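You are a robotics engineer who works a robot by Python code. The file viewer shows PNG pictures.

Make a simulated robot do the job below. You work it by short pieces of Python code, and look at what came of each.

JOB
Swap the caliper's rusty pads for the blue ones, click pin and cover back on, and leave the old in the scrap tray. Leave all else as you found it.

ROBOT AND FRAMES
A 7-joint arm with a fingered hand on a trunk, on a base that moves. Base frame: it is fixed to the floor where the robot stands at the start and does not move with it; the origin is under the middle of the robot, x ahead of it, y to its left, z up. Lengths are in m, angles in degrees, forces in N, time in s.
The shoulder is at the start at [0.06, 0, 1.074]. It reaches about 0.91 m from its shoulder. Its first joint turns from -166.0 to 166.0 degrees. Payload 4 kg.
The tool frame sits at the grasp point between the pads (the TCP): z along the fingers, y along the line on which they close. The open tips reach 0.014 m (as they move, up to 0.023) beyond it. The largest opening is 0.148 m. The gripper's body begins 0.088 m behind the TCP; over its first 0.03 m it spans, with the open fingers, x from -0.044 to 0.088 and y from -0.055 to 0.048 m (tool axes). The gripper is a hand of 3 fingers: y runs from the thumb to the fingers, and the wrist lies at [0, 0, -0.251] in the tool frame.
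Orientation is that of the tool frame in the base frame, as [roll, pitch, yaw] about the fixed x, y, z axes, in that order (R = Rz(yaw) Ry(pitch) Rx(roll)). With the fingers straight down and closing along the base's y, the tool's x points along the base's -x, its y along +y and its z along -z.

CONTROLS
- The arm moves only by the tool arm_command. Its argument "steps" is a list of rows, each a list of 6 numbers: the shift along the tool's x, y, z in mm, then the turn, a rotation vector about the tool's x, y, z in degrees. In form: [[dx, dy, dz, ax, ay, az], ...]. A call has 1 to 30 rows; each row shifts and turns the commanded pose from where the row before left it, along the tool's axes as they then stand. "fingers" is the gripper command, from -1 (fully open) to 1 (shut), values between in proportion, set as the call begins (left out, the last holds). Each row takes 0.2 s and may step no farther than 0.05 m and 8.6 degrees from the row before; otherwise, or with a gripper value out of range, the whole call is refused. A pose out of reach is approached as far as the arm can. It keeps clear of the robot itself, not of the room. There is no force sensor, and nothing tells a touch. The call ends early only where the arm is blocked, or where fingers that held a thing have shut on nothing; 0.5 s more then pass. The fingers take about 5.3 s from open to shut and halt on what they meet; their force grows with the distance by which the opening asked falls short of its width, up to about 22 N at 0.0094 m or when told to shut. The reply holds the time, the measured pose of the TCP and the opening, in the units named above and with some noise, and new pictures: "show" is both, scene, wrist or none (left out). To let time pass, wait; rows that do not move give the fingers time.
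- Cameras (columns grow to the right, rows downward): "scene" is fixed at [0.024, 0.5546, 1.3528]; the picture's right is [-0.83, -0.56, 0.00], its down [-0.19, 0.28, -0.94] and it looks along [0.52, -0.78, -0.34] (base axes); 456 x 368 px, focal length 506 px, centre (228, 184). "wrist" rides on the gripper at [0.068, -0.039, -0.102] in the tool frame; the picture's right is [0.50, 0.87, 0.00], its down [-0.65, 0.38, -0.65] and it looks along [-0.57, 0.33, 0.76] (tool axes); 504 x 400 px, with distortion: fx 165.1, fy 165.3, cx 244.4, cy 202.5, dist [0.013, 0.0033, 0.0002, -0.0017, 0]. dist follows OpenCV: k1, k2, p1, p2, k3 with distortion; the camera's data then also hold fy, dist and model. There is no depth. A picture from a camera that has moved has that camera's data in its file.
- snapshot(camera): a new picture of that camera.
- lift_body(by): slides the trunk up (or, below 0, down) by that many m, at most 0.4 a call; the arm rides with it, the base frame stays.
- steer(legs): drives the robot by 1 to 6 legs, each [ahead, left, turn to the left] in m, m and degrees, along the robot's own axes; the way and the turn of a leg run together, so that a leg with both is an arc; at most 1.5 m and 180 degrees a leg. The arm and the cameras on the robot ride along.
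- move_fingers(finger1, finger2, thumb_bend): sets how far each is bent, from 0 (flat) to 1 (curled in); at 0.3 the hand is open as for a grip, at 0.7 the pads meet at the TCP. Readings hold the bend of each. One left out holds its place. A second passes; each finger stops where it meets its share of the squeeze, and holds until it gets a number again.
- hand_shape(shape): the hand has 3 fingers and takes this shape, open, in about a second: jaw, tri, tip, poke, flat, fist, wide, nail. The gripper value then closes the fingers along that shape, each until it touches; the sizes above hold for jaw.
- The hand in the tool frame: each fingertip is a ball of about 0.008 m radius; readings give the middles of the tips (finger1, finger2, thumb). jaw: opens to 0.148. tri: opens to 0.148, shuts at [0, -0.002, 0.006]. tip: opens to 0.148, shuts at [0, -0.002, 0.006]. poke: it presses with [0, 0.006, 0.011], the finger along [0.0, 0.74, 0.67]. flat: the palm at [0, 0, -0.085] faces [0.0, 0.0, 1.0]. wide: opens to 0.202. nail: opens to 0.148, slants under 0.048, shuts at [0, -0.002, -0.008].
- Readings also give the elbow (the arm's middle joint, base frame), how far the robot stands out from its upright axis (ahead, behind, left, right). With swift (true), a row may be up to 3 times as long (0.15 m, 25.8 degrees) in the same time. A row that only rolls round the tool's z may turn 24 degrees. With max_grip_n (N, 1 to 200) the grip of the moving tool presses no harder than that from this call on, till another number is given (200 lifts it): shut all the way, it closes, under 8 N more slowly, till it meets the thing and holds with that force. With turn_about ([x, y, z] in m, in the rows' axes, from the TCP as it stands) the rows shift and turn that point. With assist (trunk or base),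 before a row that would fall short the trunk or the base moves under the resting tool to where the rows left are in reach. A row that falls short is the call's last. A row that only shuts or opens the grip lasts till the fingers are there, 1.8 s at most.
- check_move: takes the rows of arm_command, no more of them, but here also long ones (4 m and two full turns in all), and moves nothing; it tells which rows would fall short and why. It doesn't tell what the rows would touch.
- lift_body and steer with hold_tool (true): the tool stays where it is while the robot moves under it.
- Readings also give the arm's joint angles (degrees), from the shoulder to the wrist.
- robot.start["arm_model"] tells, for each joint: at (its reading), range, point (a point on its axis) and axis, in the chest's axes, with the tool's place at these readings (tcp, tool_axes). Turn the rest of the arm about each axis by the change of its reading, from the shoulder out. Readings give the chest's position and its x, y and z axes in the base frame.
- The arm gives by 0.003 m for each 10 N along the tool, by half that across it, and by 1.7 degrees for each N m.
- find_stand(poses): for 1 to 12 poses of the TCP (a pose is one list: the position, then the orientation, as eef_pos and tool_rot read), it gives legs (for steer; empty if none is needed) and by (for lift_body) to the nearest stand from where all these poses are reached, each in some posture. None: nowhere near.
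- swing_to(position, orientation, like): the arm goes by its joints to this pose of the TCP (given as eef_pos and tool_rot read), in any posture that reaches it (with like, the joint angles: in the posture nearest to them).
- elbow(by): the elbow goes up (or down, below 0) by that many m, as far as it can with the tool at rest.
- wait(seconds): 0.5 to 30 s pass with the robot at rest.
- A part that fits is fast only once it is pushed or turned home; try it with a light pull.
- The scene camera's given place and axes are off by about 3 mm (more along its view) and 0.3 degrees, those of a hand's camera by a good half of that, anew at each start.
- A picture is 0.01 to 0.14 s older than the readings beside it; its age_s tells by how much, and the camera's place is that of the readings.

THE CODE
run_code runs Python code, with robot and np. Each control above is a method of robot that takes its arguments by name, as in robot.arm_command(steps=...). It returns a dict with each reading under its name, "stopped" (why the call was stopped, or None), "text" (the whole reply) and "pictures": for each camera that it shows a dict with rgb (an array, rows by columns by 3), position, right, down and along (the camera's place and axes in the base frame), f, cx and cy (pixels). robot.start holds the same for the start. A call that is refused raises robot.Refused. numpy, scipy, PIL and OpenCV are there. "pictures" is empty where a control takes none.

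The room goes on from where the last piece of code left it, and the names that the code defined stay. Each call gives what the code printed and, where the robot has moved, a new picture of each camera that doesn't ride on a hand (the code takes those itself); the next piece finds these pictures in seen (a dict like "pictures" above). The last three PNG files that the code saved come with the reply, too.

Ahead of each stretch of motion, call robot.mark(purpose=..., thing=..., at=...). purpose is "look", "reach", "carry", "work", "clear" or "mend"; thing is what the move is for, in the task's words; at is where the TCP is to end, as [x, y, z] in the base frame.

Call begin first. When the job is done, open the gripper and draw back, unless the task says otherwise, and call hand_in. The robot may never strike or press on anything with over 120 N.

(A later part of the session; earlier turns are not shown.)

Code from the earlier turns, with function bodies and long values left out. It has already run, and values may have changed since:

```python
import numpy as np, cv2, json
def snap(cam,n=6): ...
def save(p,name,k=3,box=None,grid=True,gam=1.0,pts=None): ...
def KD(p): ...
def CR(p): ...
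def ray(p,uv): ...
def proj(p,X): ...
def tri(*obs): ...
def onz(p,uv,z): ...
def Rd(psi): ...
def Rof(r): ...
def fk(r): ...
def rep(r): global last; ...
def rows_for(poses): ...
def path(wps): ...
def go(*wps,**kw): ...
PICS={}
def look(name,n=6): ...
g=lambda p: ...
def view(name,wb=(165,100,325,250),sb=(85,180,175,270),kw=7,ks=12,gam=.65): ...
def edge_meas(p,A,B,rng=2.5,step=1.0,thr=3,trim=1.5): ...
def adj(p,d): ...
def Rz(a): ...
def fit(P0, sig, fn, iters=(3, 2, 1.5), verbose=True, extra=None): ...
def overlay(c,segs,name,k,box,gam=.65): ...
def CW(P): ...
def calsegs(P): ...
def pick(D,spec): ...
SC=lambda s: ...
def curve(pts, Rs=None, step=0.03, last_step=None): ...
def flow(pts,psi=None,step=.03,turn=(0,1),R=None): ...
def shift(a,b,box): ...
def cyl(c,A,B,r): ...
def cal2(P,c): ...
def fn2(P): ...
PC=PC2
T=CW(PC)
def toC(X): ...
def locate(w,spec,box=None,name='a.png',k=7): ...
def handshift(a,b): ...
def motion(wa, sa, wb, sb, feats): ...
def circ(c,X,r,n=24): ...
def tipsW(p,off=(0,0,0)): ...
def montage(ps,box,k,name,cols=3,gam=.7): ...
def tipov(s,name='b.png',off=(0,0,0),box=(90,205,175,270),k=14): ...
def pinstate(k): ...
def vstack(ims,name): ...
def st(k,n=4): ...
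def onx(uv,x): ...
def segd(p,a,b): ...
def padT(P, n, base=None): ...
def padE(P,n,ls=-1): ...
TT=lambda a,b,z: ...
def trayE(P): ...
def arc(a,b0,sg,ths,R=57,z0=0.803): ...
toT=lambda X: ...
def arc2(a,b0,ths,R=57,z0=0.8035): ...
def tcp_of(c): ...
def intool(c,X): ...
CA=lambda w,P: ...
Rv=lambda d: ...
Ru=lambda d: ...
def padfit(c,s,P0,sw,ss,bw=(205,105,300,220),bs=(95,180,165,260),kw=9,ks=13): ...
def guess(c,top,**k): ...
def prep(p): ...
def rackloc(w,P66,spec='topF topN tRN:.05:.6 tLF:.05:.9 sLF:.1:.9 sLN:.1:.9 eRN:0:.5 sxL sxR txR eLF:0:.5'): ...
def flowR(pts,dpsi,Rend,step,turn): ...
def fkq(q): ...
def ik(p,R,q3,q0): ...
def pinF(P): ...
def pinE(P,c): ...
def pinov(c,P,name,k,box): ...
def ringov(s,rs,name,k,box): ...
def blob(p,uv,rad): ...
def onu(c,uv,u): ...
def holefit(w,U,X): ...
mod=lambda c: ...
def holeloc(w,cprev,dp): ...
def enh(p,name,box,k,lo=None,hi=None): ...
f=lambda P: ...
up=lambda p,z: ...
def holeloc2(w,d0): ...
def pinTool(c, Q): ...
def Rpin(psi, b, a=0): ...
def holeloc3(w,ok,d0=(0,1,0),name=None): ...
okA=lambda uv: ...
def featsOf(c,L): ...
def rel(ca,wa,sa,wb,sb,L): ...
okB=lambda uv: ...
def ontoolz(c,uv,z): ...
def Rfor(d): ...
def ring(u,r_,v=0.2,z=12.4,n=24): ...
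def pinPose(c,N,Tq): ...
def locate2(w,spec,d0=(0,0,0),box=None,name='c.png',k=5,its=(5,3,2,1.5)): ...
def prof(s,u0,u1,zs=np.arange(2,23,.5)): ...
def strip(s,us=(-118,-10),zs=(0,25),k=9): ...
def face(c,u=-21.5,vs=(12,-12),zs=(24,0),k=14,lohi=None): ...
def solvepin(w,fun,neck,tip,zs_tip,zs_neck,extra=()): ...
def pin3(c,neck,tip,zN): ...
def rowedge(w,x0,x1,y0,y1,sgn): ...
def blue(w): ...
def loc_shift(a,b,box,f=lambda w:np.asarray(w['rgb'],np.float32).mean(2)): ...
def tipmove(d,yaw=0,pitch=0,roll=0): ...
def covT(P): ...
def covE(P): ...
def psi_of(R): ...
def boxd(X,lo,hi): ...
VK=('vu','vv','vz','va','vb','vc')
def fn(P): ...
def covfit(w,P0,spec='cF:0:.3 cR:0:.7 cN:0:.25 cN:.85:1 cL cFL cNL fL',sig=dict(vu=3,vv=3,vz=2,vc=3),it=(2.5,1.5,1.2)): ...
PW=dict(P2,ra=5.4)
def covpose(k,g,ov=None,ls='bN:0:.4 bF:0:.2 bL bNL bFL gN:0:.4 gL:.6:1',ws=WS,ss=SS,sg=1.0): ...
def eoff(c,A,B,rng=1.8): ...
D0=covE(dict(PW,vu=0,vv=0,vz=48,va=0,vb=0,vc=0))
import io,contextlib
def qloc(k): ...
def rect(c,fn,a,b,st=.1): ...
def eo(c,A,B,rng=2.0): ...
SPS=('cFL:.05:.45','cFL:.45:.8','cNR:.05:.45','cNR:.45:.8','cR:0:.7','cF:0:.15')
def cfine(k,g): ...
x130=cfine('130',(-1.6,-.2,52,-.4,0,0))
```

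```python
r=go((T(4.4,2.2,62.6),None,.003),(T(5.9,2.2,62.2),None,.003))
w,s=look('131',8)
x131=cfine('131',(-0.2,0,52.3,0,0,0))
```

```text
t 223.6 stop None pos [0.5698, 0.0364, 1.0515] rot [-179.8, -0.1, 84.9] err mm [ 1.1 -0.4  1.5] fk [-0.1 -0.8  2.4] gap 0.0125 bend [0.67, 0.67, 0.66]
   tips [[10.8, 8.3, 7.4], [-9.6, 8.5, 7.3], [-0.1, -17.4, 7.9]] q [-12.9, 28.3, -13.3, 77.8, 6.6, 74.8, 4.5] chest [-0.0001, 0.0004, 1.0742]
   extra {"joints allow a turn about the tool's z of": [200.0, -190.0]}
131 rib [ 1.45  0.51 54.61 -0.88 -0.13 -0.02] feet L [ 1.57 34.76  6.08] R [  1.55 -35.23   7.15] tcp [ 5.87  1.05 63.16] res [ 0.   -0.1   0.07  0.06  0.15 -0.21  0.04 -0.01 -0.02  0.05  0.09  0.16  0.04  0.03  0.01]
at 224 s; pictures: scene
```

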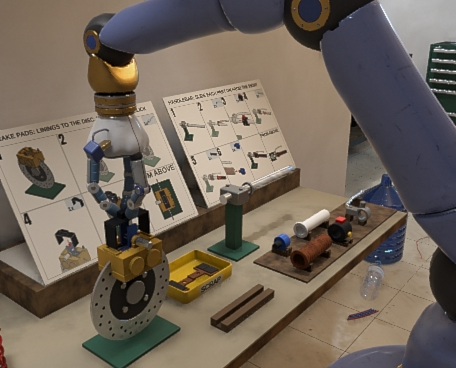

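```python
r=go((T(5.5,2.4,59.3),None,.0035),(T(4.9,2.4,58.0),None,.003),(T(4.4,2.4,56.8),None,.003))
w,s=look('132',8)
montage([PICS[k][1] for k in ('128','132')],(92,200,165,265),9,'c.png',2)
x=cfine('132',(0,0,49.3,0,0,0));x=cfine('132',(0.5,0,52,0,0,0))
```

```text
t 224.7 stop None pos [0.5679, 0.0354, 1.0465] rot [-179.9, 0.0, 84.9] err mm [ 0.7 -1.7  1.9] fk [ 0.2 -1.8  2.3] gap 0.0113 bend [0.68, 0.68, 0.65]
   tips [[8.5, 7.5, 5.0], [-10.6, 6.8, 6.0], [-0.3, -16.2, 6.0]] q [-12.9, 28.3, -13.2, 78.8, 6.5, 73.8, 4.5] chest [-0.0003, 0.0002, 1.0742]
   extra {"joints allow a turn about the tool's z of": [200.0, -190.0]}
132 rib [ 0.24 -0.37 50.49  2.21  0.41 -0.45] feet L [ 0.19 36.46  3.88] R [ -0.38 -33.49   1.17] tcp [ 4.49  0.39 58.52] res [-0.14 -0.   -0.03  0.02  0.02 -0.08 -0.02 -0.07 -0.14  0.15  0.21 -0.08  0.02 -0.05 -0.09]
132 rib [ 1.19 -0.67 50.62 -0.81 -3.05  1.15] feet L [ 3.09 33.69  2.2 ] R [  4.44 -36.29   3.19] tcp [ 4.49  0.39 58.52] res [-0.1   0.06  0.18 -0.4   0.17  0.04  0.64 -0.22 -0.08  0.25 -0.33 -0.53 -1.09 -0.3   0.6 ]
at 225 s; pictures: scene, c.png
```

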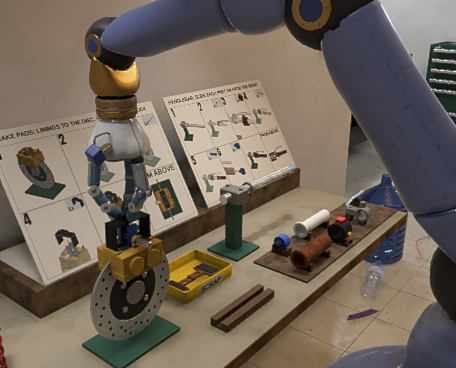

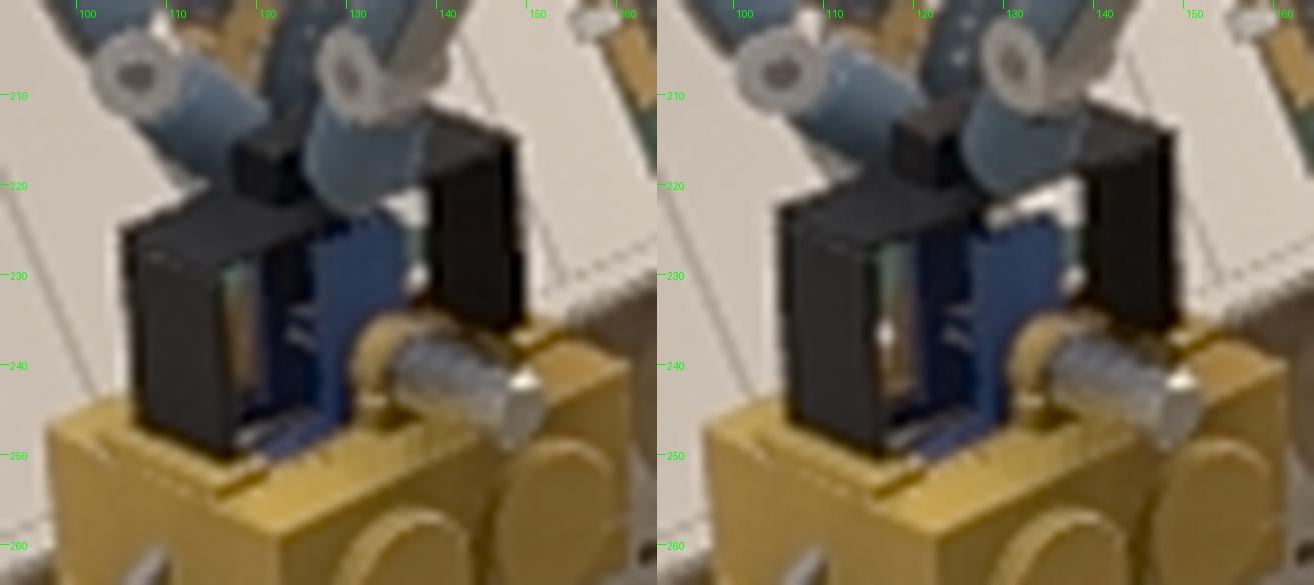

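```python
r=go((T(4.4,-0.5,57.4),None,.0016))
w,s=look('133',8)
montage([PICS[k][1] for k in ('128','133')],(92,200,165,265),9,'c.png',2)
x=cfine('133',(0.2,-2,50.4,2,0,0));x=cfine('133',(0.2,-1,49.5,0.5,0,0))
```

```text
t 225.6 stop None pos [0.5678, 0.0343, 1.0477] rot [180.0, -0.2, 84.9] err mm [0.8 0.1 2.5] fk [0.3 0.1 3.7] gap 0.0109 bend [0.68, 0.67, 0.67]
   tips [[8.2, 8.0, 6.8], [-10.0, 7.1, 8.4], [0.9, -17.1, 8.0]] q [-12.7, 28.0, -13.2, 78.9, 6.6, 73.8, 4.2] chest [-0.0002, 0.0004, 1.0741]
   extra {"joints allow a turn about the tool's z of": [200.0, -190.0]}
133 rib [-0.23 -1.17 50.17  3.24  0.25 -0.45] feet L [-0.14 36.48  4.22] R [ -0.7  -33.4    0.27] tcp [ 4.62 -0.82 61.15] res [-0.02 -0.   -0.02 -0.05 -0.14  0.11 -0.02 -0.02  0.11 -0.12 -0.01 -0.07 -0.06 -0.01 -0.06]
133 rib [-0.23 -1.17 50.18  3.24  0.25 -0.43] feet L [-0.15 36.49  4.23] R [ -0.69 -33.4    0.27] tcp [ 4.62 -0.82 61.15] res [-0.03 -0.   -0.02 -0.05 -0.14  0.11 -0.02 -0.02  0.11 -0.12 -0.01 -0.07 -0.06 -0.01 -0.05]
at 226 s; pictures: scene, c.png
```

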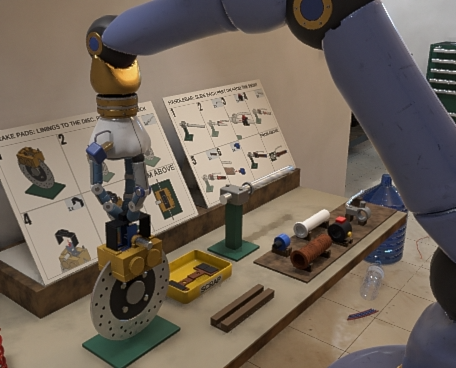

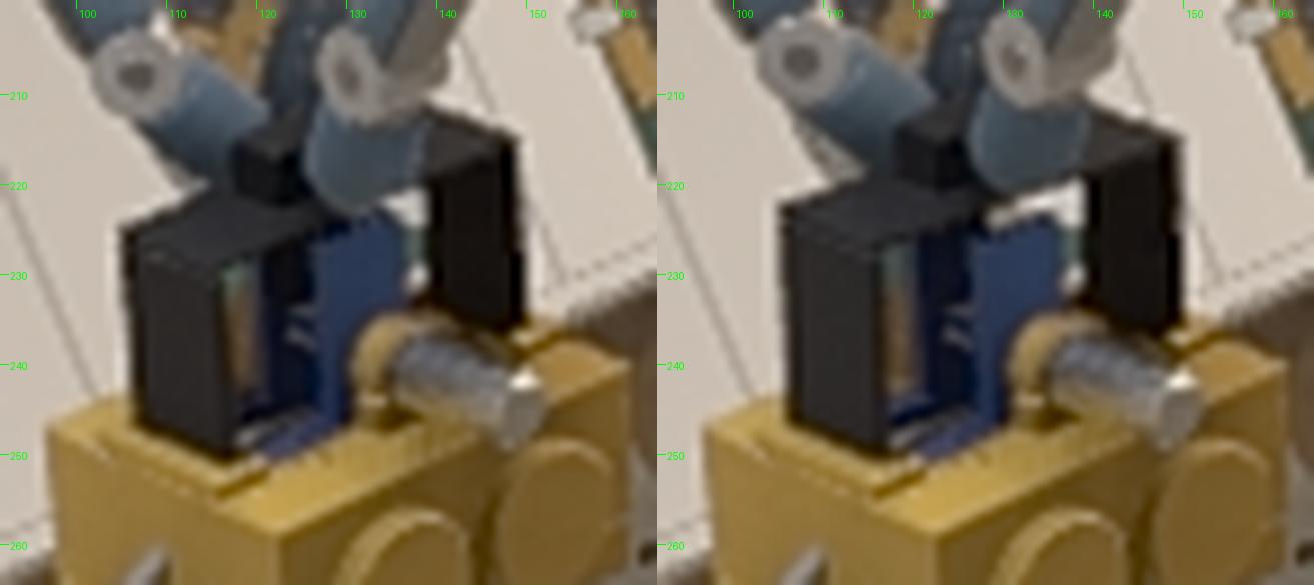

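```python
r=go((T(4.6,-0.8,61.0),None,.004),(T(4.6,-2.8,61.2),None,.004))
w,s=look('134',8)
montage([PICS[k][1] for k in ('128','134')],(92,200,165,265),9,'c.png',2)
def cbest(k,gs):
    out=[]
    for g in gs:
        f=io.StringIO()
        with contextlib.redirect_stdout(f): x=cfine(k,g)
        t=f.getvalue();res=np.array([float(v) for v in t.split('res')[1].replace('[',' ').replace(']',' ').split()])
        out.append((np.sqrt(np.mean(res**2))+.05*(15-len(res)),t.split('res')[0],x))
    out.sort(key=lambda o:o[0]);print(out[0][1],'rms',round(out[0][0],2));return out[0][2]
x=cbest('134',[(u,v,z,a,0,0) for u in (0,) for v,a in ((-3,3),(-2,2),(-1.5,3)) for z in (50.5,52.5)])
```

```text
t 226.3 stop None pos [0.5686, 0.0301, 1.0514] rot [-179.8, -0.1, 84.9] err mm [ 1.6 -1.8  2.4] fk [ 0.5 -0.7  1.1] gap 0.0109 bend [0.68, 0.68, 0.65]
   tips [[9.6, 6.2, 5.5], [-8.8, 6.9, 5.8], [0.1, -17.8, 6.7]] q [-12.4, 28.1, -13.3, 78.5, 6.6, 74.3, 4.0] chest [-0.0001, 0.0005, 1.0741]
   extra {"joints allow a turn about the tool's z of": [200.0, -190.0]}
134 rib [-0.75 -3.42 53.64  3.67 -0.75  0.41] feet L [-0.43 34.58  7.99] R [  0.13 -35.27   3.51] tcp [ 4.55 -3.17 62.5 ]  rms 0.11
at 226 s; pictures: scene, c.png
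```

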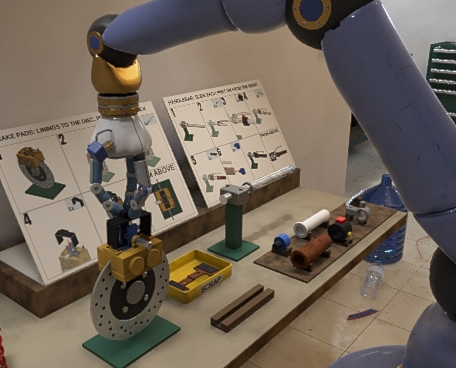

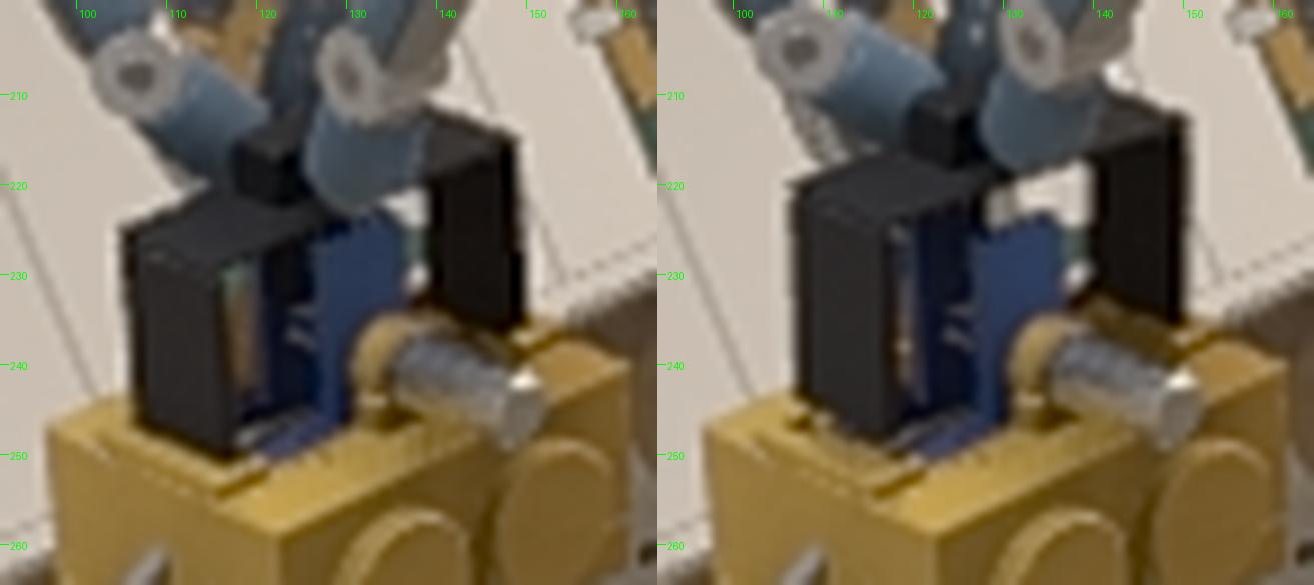

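```python
r=go((T(4.8,-2.6,57.0),None,.0045),(T(4.8,-1.6,55.3),None,.003),(T(4.8,0.8,54.3),None,.003))
w,s=look('135',8)
montage([PICS[k][1] for k in ('128','135')],(92,200,165,265),9,'c.png',2)
x=cbest('135',[(0,0,48,0,0,0),(0,-1,49,1.5,0,0),(0,-2.5,50,3.2,0,0)])
```

```text
t 227.4 stop None pos [0.5671, 0.0361, 1.0471] rot [180.0, -0.1, 84.9] err mm [-0.4  0.6  5. ] fk [-0.1  0.4  4.1] gap 0.0109 bend [0.68, 0.68, 0.67]
   tips [[8.9, 8.0, 5.9], [-9.1, 8.3, 7.0], [-0.4, -15.6, 8.4]] q [-12.8, 28.2, -13.1, 79.1, 6.6, 73.4, 4.3] chest [-0.0006, 0.0006, 1.0742]
   extra {"joints allow a turn about the tool's z of": [200.0, -190.0]}
135 rib [ 0.39 -0.08 47.97  0.08  0.24 -0.06] feet L [ 0.23 34.98  0.01] R [  0.16 -35.02  -0.08] tcp [ 4.03  0.16 57.44]  rms 0.05
at 227 s; pictures: scene, c.png
```

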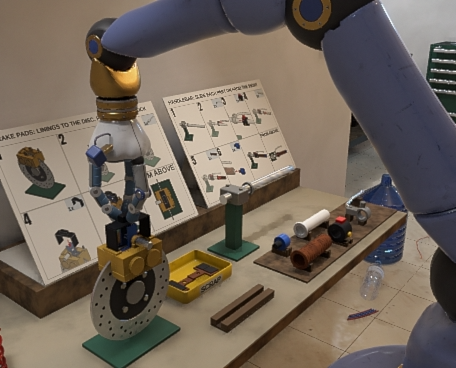

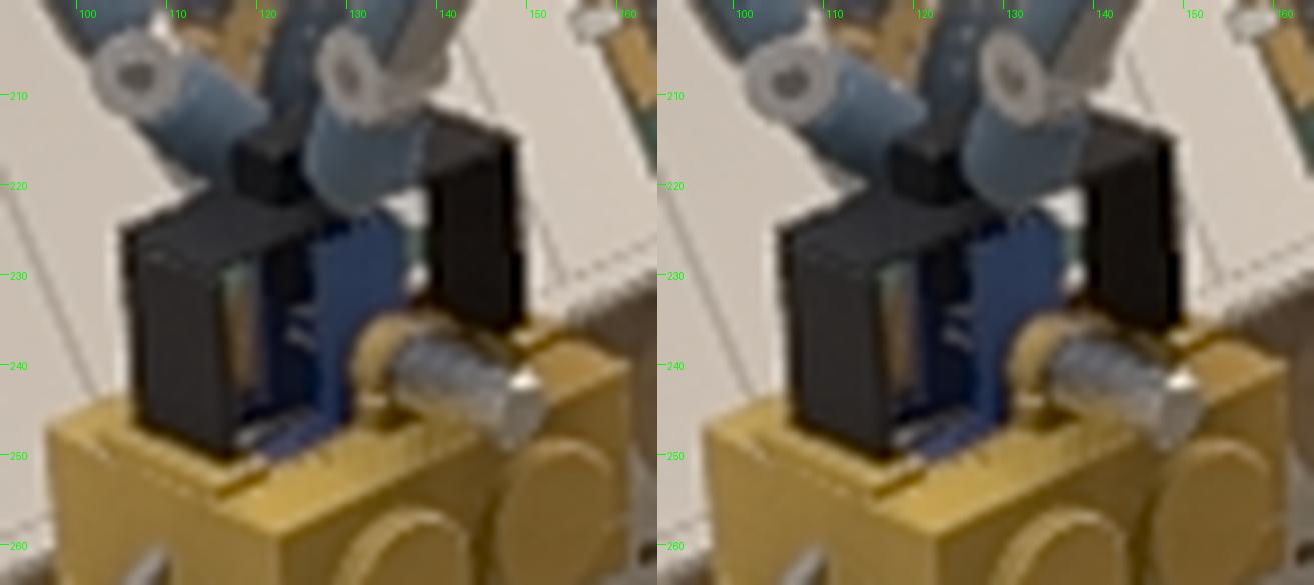

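```python
robot.mark(purpose='work',thing='cover',at=T(4.6,0.8,58).round(4).tolist())
r=go((T(4.8,1.0,49.0),None,.002),(T(4.8,1.0,49.0),None,.002),(T(4.8,1.0,49.0),None,.002),(T(4.8,1.0,55.0),None,.002))
w,s=look('136',8)
x=cbest('136',[(0,0,48,0,0,0)])
```

```text
t 229.2 stop None pos [0.5675, 0.0362, 1.0475] rot [179.9, -0.3, 85.0] err mm [-0.   0.5  4.7] fk [ 0.1 -0.7  4. ] gap 0.0106 bend [0.68, 0.68, 0.67]
   tips [[8.9, 8.0, 5.9], [-9.1, 8.3, 7.0], [-0.4, -15.6, 8.4]] q [-12.7, 28.2, -13.1, 79.0, 6.6, 73.4, 4.3] chest [-0.0009, 0.0005, 1.074]
   extra {"joints allow a turn about the tool's z of": [200.0, -190.0]}
136 rib [ 0.27 -0.   48.06  0.03  0.16 -0.01] feet L [ 0.14 35.02  0.07] R [  0.13 -34.98   0.04] tcp [ 4.29  0.39 57.94]  rms 0.05
at 229 s; pictures: scene
```

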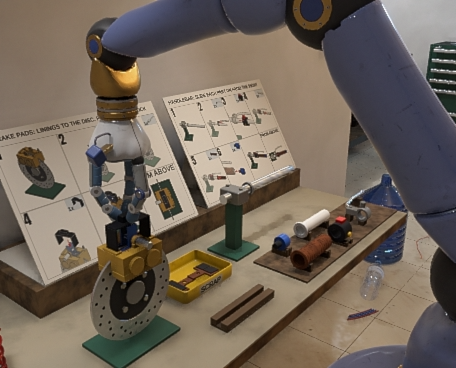

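```python
r=go((T(4.8,1.0,55.6),None,.002),(T(4.8,1.0,56.0),None,.002),(T(4.8,1.0,56.2),None,.002),(T(4.8,1.0,56.4),None,.002),max_grip_n=2)
w,s=look('137',8)
x=cbest('137',[(0,0,48,0,0,0)])
montage([PICS[k][0] for k in ('136','137')],(185,145,305,235),6,'a.png',2)
```

```text
t 230.2 stop None pos [0.5682, 0.0345, 1.0456] rot [180.0, -0.2, 84.9] err mm [ 0.7 -1.2  1.4] fk [ 0.4 -1.1  2.3] gap 0.0131 bend [0.67, 0.67, 0.67]
   tips [[8.9, 8.0, 5.9], [-9.4, 8.3, 7.7], [0.5, -17.9, 7.8]] q [-12.7, 28.2, -13.1, 79.0, 6.5, 73.5, 4.3] chest [-0.0002, 0.0005, 1.0741]
   extra {"joints allow a turn about the tool's z of": [200.0, -190.0]}
137 rib [ 0.27 -0.04 48.01  0.08  0.17  0.04] feet L [ 0.1  35.03  0.06] R [  0.15 -34.97  -0.04] tcp [ 4.66 -0.06 58.03]  rms 0.05
at 230 s; pictures: scene, a.png
```

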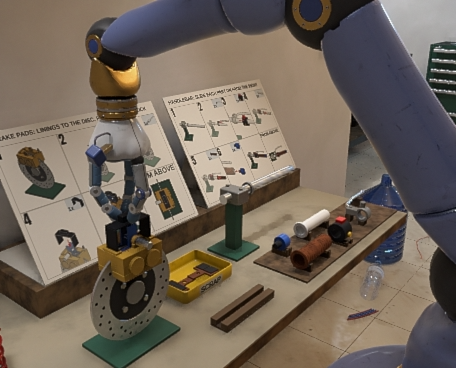

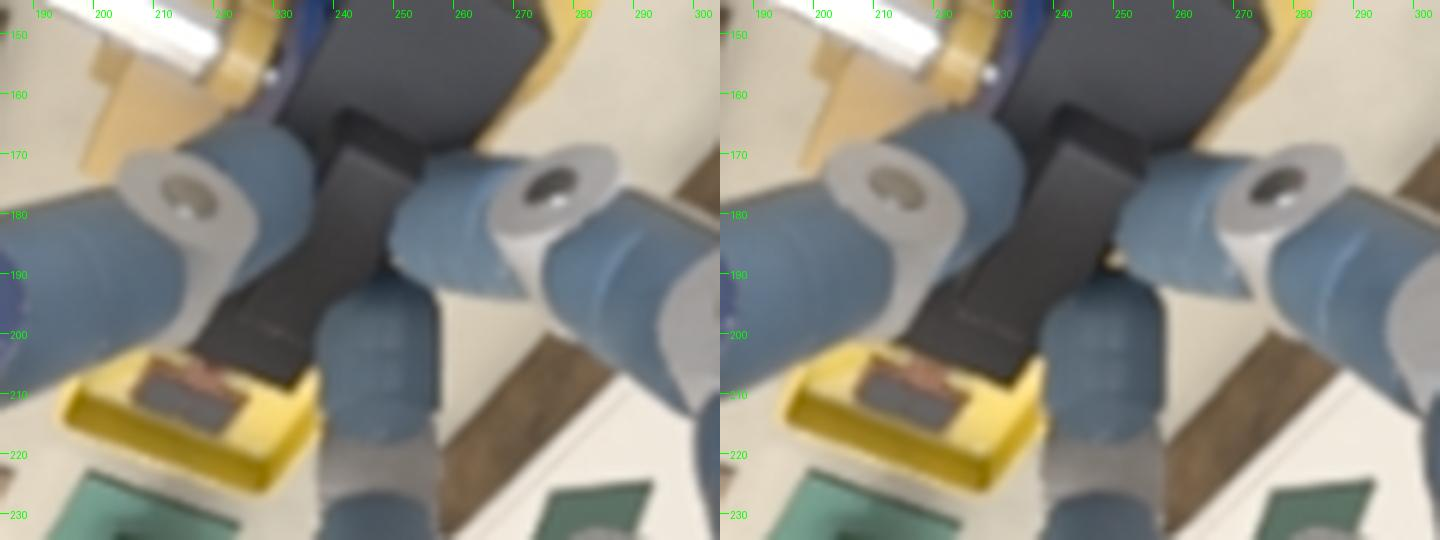

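```python
r=go((T(5.0,1.0,59.6),None,.0009))
w,s=look('138',8)
x=cbest('138',[(0,0,48,0,0,0),(0,0,50,0,0,0)])
montage([PICS[k][0] for k in ('137','138')],(185,145,305,235),6,'a.png',2)
montage([PICS[k][1] for k in ('137','138')],(92,195,165,260),9,'c.png',2)
```

```text
t 231.3 stop None pos [0.5671, 0.0353, 1.0474] rot [-179.7, -0.1, 84.9] err mm [-0.6 -0.3 -0. ] fk [ 0.2 -0.2  0.6] gap 0.014 bend [0.67, 0.67, 0.67]
   tips [[9.5, 9.4, 8.6], [-9.2, 9.0, 8.2], [0.5, -17.9, 7.8]] q [-12.8, 28.2, -13.1, 78.7, 6.5, 73.9, 4.5] chest [-0.0, 0.0003, 1.0741]
   extra {"joints allow a turn about the tool's z of": [200.0, -190.0]}
138 rib [ 0.2   0.09 48.12  0.2   0.49  0.15] feet L [-0.29 35.26  0.24] R [ -0.12 -34.74  -0.  ] tcp [ 4.43  0.36 58.63]  rms 0.05
at 231 s; pictures: scene, a.png, c.png
```

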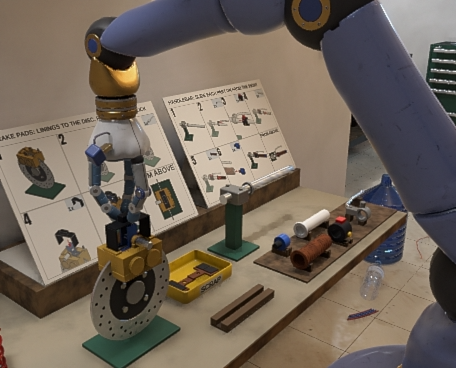

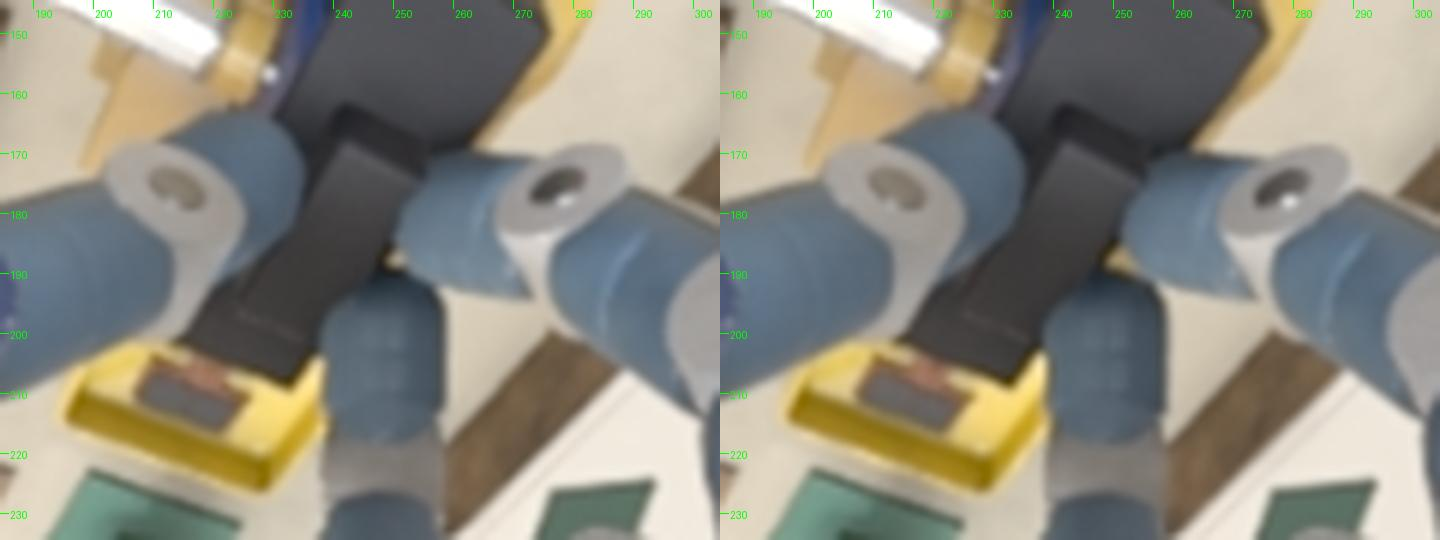

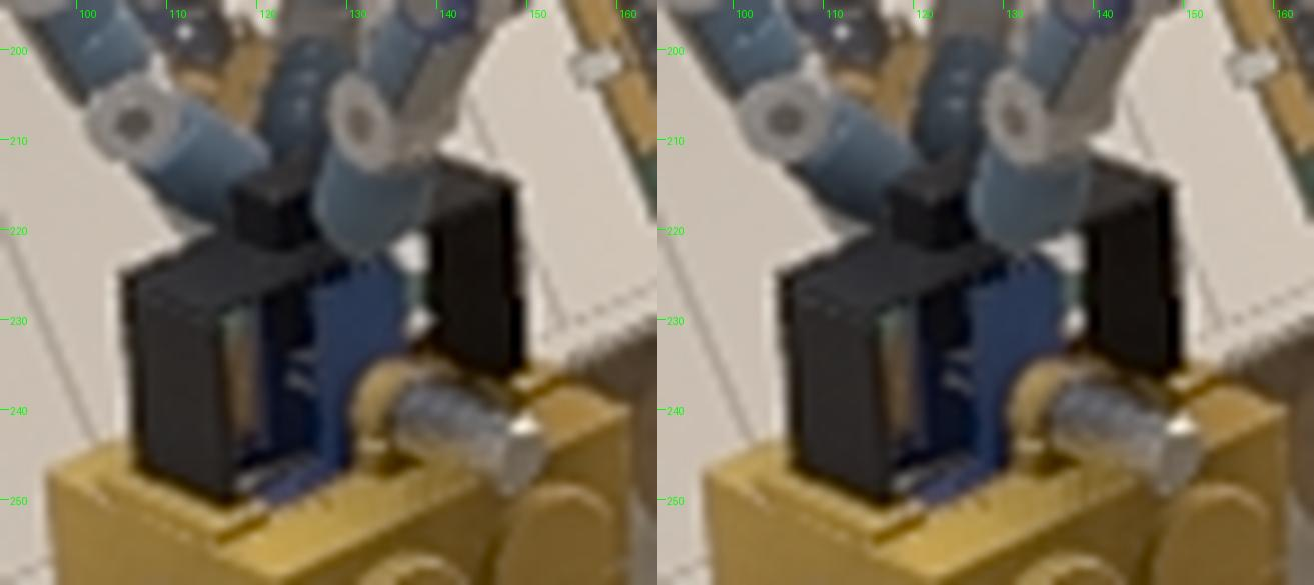

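```python
r=go((T(5.0,1.0,61.6),None,.00075))
w,s=look('139',8)
x=cbest('139',[(0,0,48,0,0,0),(0,0,50,0,0,0),(0,0,52,0,0,0)])
montage([PICS[k][0] for k in ('137','139')],(185,145,305,235),6,'a.png',2)
montage([PICS[k][1] for k in ('137','139')],(92,195,165,260),9,'c.png',2)
```

```text
t 232.2 stop None pos [0.5673, 0.0346, 1.0507] rot [-179.7, -0.2, 84.9] err mm [-0.4 -1.   1.3] fk [-0.  -0.3  0.6] gap 0.0145 bend [0.66, 0.67, 0.67]
   tips [[10.0, 9.0, 8.7], [-8.9, 10.6, 8.6], [0.5, -17.9, 7.8]] q [-12.8, 28.1, -13.1, 78.5, 6.4, 74.2, 4.5] chest [-0.0, 0.0004, 1.0741]
   extra {"joints allow a turn about the tool's z of": [200.0, -190.0]}
139 rib [ 0.29 -0.1  48.07 -0.11 -0.21 -0.05] feet L [ 0.49 34.81  0.  ] R [  0.43 -35.19   0.13] tcp [ 4.31  0.29 61.48]  rms 0.07
at 232 s; pictures: scene, a.png, c.png
```

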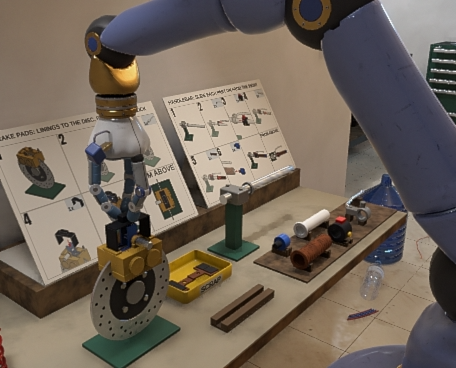

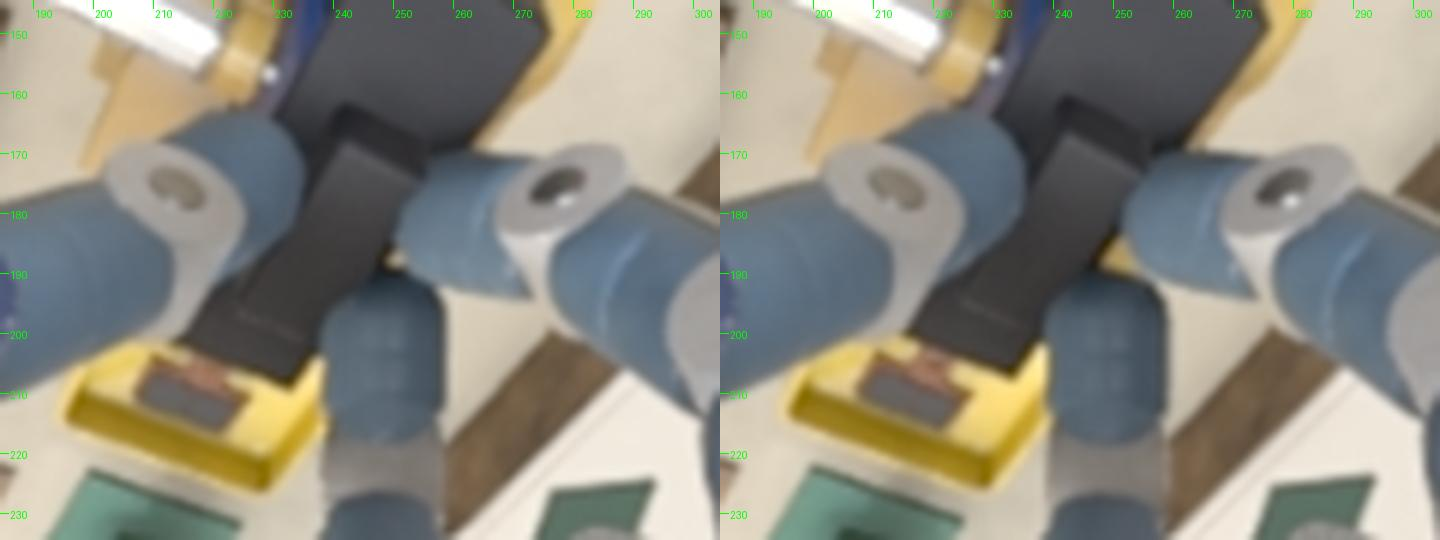

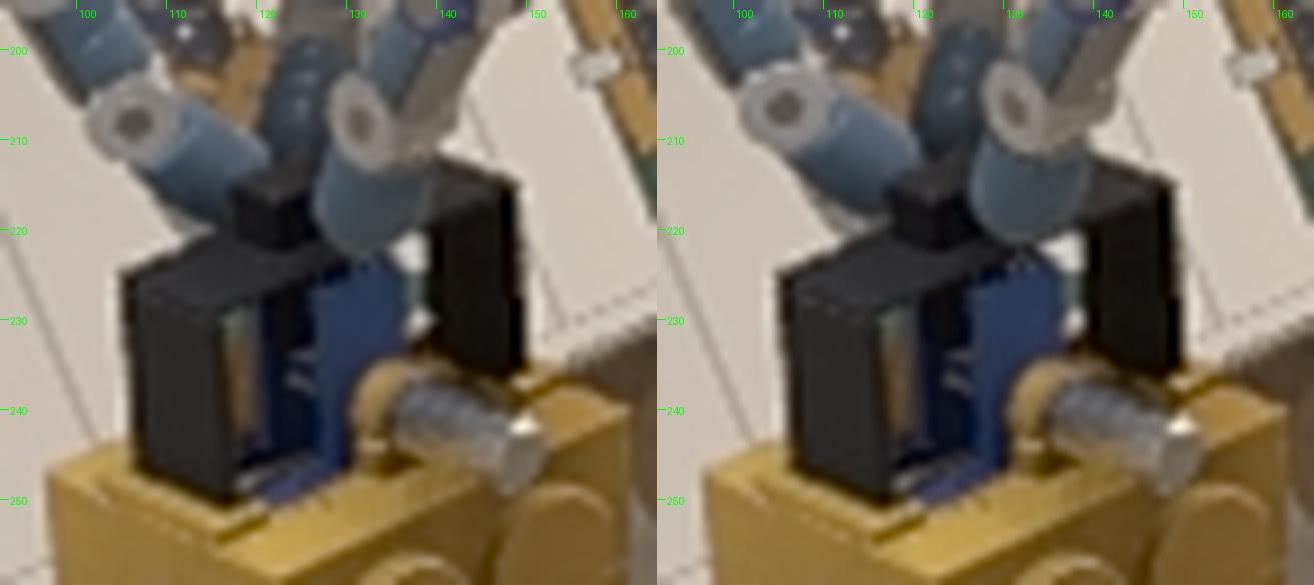

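```python
for k in ('0','1','2','4','6','127','128','135','136','137','138','139'):
    S_=prep(SC(PICS[k][1]));print(k.rjust(4),[round(eo(S_,*pick(D0,sp)[0]),2) for sp in SPS],'body',[round(eo(S_,*pick(cal2(PC,S_),sp)[0]),2) for sp in ('bFL','bNR','bF:0:.2')])
montage([PICS[k][0] for k in ('120','121','131','139')],(205,155,285,220),8,'a.png',2)
```

```text
0 [-0.05, -0.16, 0.34, 0.21, -0.16, 0.34] body [0.02, -0.01, 0.11]
   1 [-0.05, -0.16, 0.33, 0.21, -0.21, 0.35] body [0.0, 0.03, 0.08]
   2 [-0.05, -0.16, 0.34, 0.21, -0.22, 0.55] body [0.01, 0.01, 0.09]
   4 [-0.18, -0.21, 0.09, 0.17, -0.25, 0.45] body [0.02, -0.03, 0.09]
   6 [-0.18, -0.21, 0.08, 0.17, -0.28, 0.5] body [0.02, -0.04, 0.07]
 127 [-0.03, -0.13, 0.39, 0.23, -0.22, 0.41] body [0.02, -0.02, 0.06]
 128 [-0.05, -0.14, 0.34, 0.21, -0.22, 0.41] body [0.02, -0.02, 0.05]
 135 [-0.05, -0.13, 0.29, 0.21, -0.23, 0.36] body [0.02, -0.01, 0.06]
 136 [-0.05, -0.13, 0.29, 0.21, -0.23, 0.36] body [0.02, -0.04, 0.06]
 137 [-0.05, -0.14, 0.25, 0.21, -0.23, 0.36] body [0.02, -0.03, 0.05]
 138 [-0.06, -0.14, 0.29, 0.21, -0.23, 0.36] body [0.02, -0.02, 0.06]
 139 [-0.05, -0.13, 0.29, 0.21, -0.23, 0.36] body [0.02, -0.02, 0.05]
at 232 s; pictures: a.png
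```

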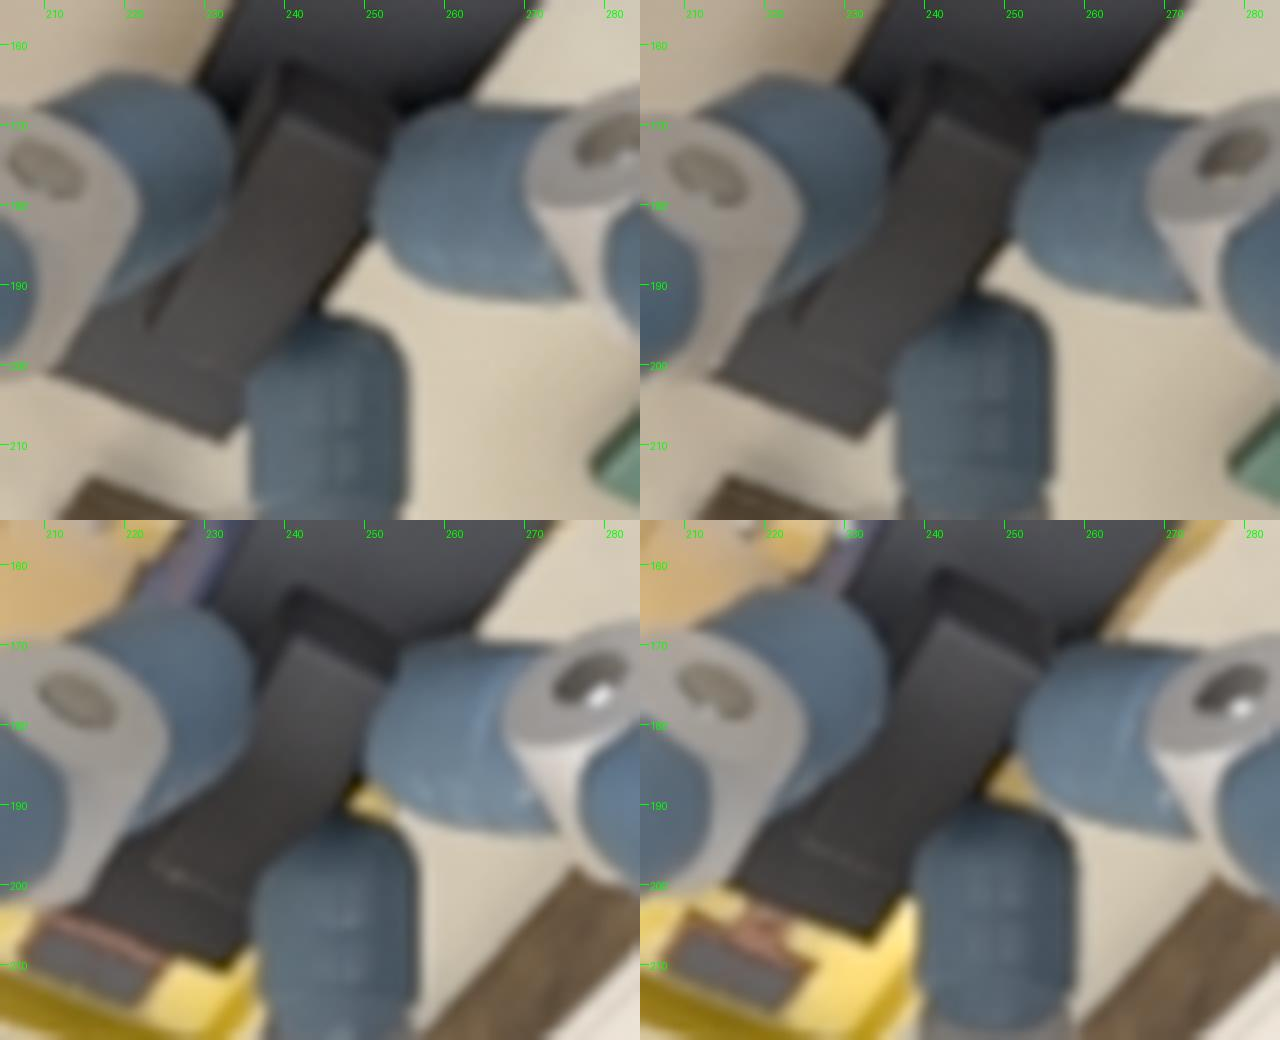

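```python
END=T(-130,10,175)
robot.mark(purpose='clear',thing='cover',at=END.round(4).tolist())
r=rep(robot.move_fingers(finger1=.55,finger2=.55,thumb_bend=.54))
tips=np.array(r['fingertips'])*1e3;rr=np.hypot(tips[:,0],tips[:,1]);print(rr)
if rr.min()>22 and rr[2]>25:
    r=go(*flow([T(5,1,150),END],step=.025),fingers=-1,max_grip_n=200)
w,s=look('140',8)
save(w,'a.png',2,gam=.7)
montage([PICS[k][1] for k in ('0','140')],(92,200,165,285),9,'b.png',2)
montage([PICS[k][1] for k in ('0','140')],(0,110,456,368),2,'c.png',1)
S_=prep(SC(s));print([round(eo(S_,*pick(D0,sp)[0]),2) for sp in SPS])
```

```text
t 233.5 stop None pos [0.5672, 0.034, 1.0504] rot [-179.7, -0.2, 84.9] err mm [-0.5 -1.6  1. ] fk [-0.4 -1.2  0.7] gap 0.0187 bend [0.65, 0.65, 0.65]
   tips [[13.4, 10.6, 8.0], [-11.6, 10.3, 8.4], [0.3, -21.0, 8.5]] q [-12.7, 28.1, -13.1, 78.5, 6.4, 74.3, 4.5] chest [-0.0, 0.0004, 1.0742]
[17.0857 15.5129 21.0021]
[-0.05, -0.14, 0.29, 0.21, -0.23, 0.36]
at 233 s; pictures: scene, a.png, b.png, c.png
```

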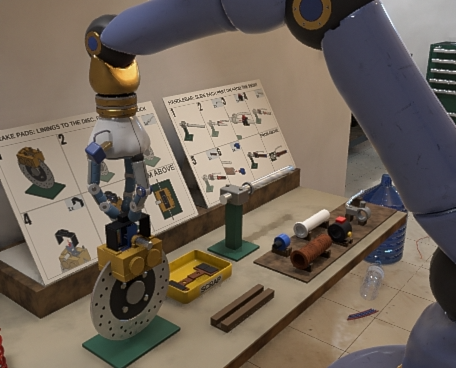

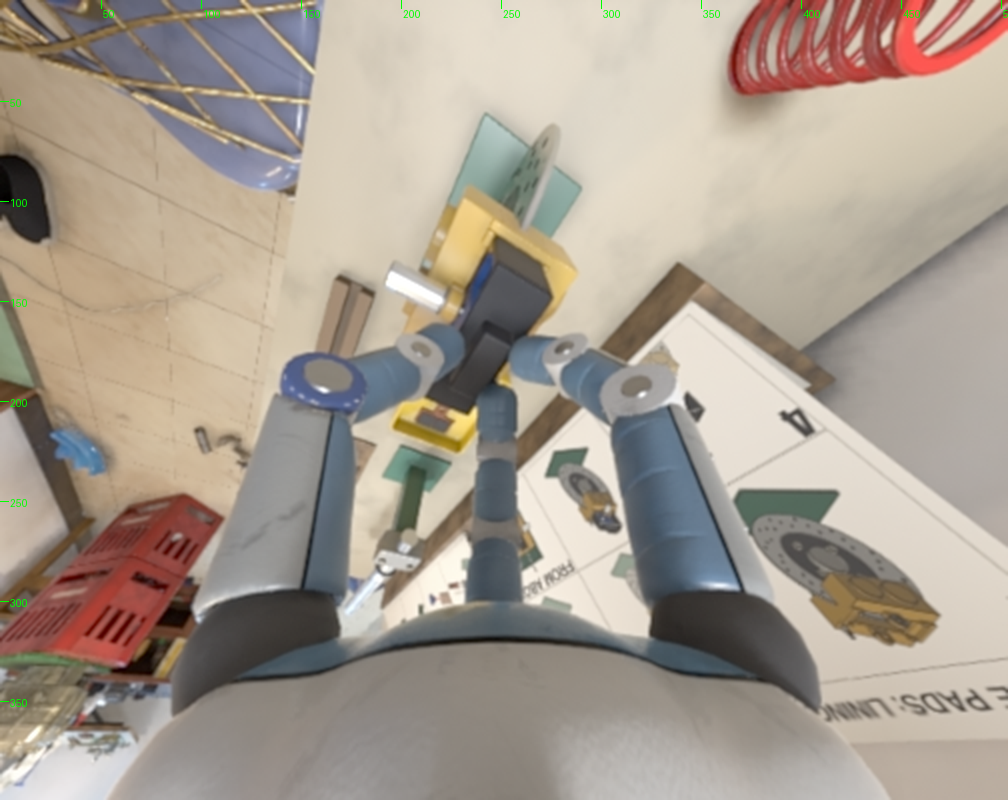

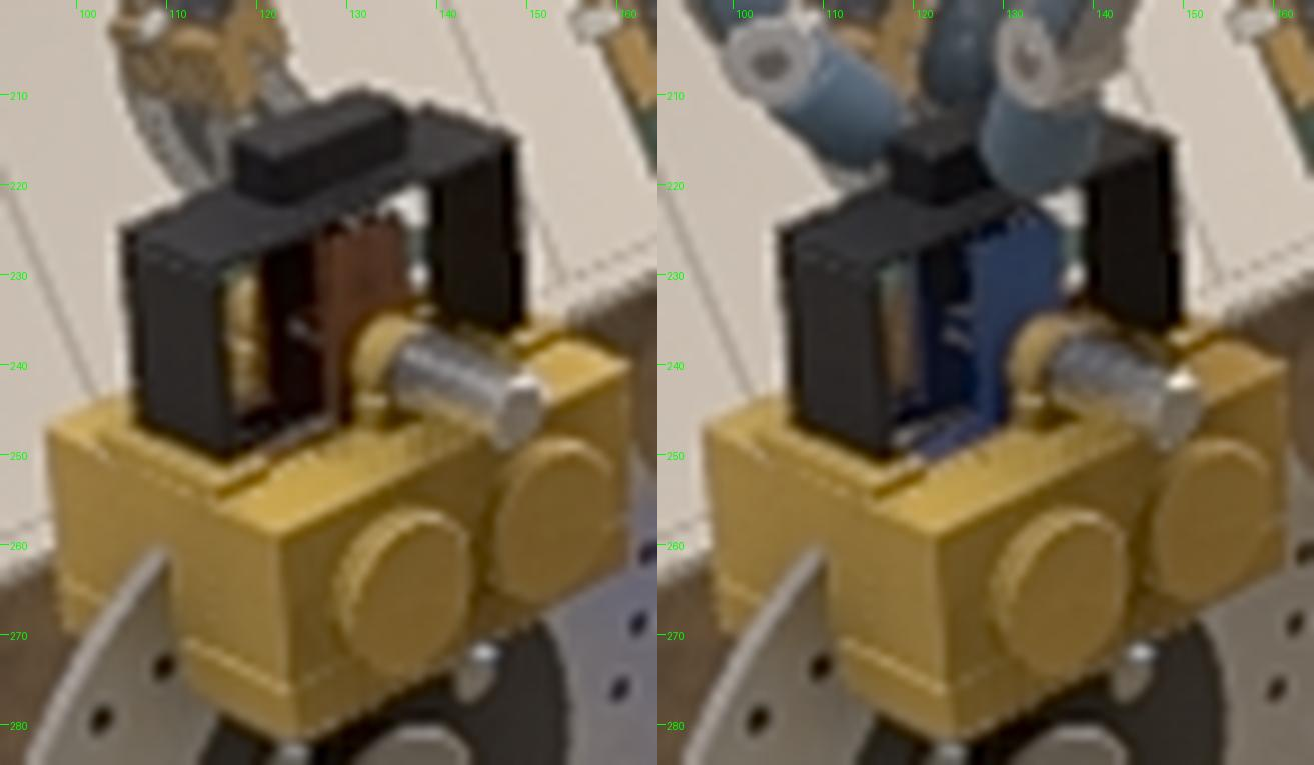

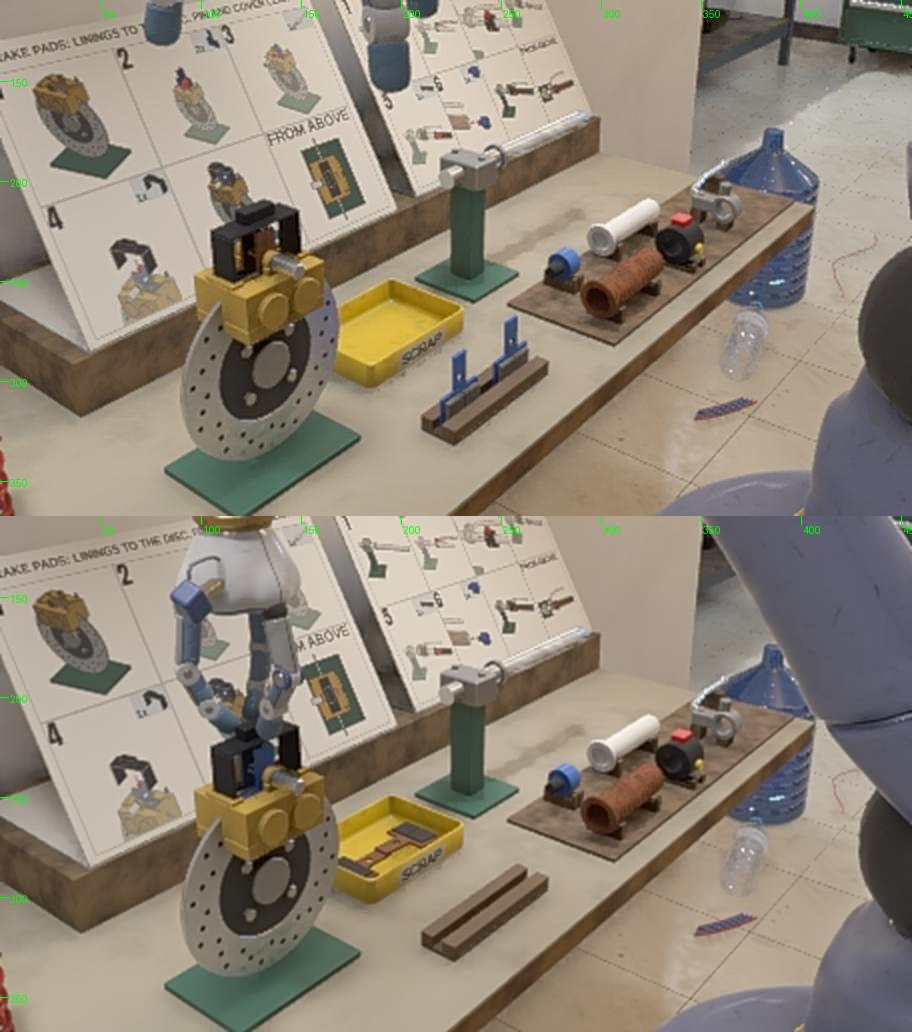

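```python
r=go(*flow([T(5,1,160),END],step=.022),fingers=-1,max_grip_n=200)
w,s=look('141',8)
save(w,'a.png',2,gam=.7)
montage([PICS[k][1] for k in ('0','141')],(92,200,165,285),9,'b.png',2)
montage([PICS[k][1] for k in ('0','141')],(0,110,456,368),2,'c.png',1)
S_=prep(SC(s));print([round(eo(S_,*pick(D0,sp)[0]),2) for sp in SPS])
for k in ('0','12','141'):
    S_=prep(SC(PICS[k][1]));print(k,[round(eo(S_,*pick(cal2(PC,S_),sp)[0]),2) for sp in ('p1','p2','pe','pi')])
```

```text
t 236.2 stop None pos [0.4325, 0.0559, 1.1658] rot [180.0, 0.0, 85.0] err mm [-1.6 -0.7  3. ] fk [-1.  -0.3  1.9] gap 0.1479 bend [0.3, 0.3, 0.3]
   tips [[71.1, 40.0, 5.8], [-71.1, 40.9, 5.9], [0.2, -80.9, 6.3]] q [-18.9, 2.7, -10.9, 92.6, 0.6, 84.8, 13.0] chest [-0.0, 0.0005, 1.0741]
   extra {"joints allow a turn about the tool's z of": [160.0, -180.0]}
[-0.05, -0.13, 0.29, 0.21, -0.18, 0.34]
0 [0.01, -0.48, 1.15, -1.15]
12 [1.32, 0.1, 1.15, 0.3]
141 [0.32, -0.51, 1.25, -1.1]
at 236 s; pictures: scene, a.png, b.png, c.png
```

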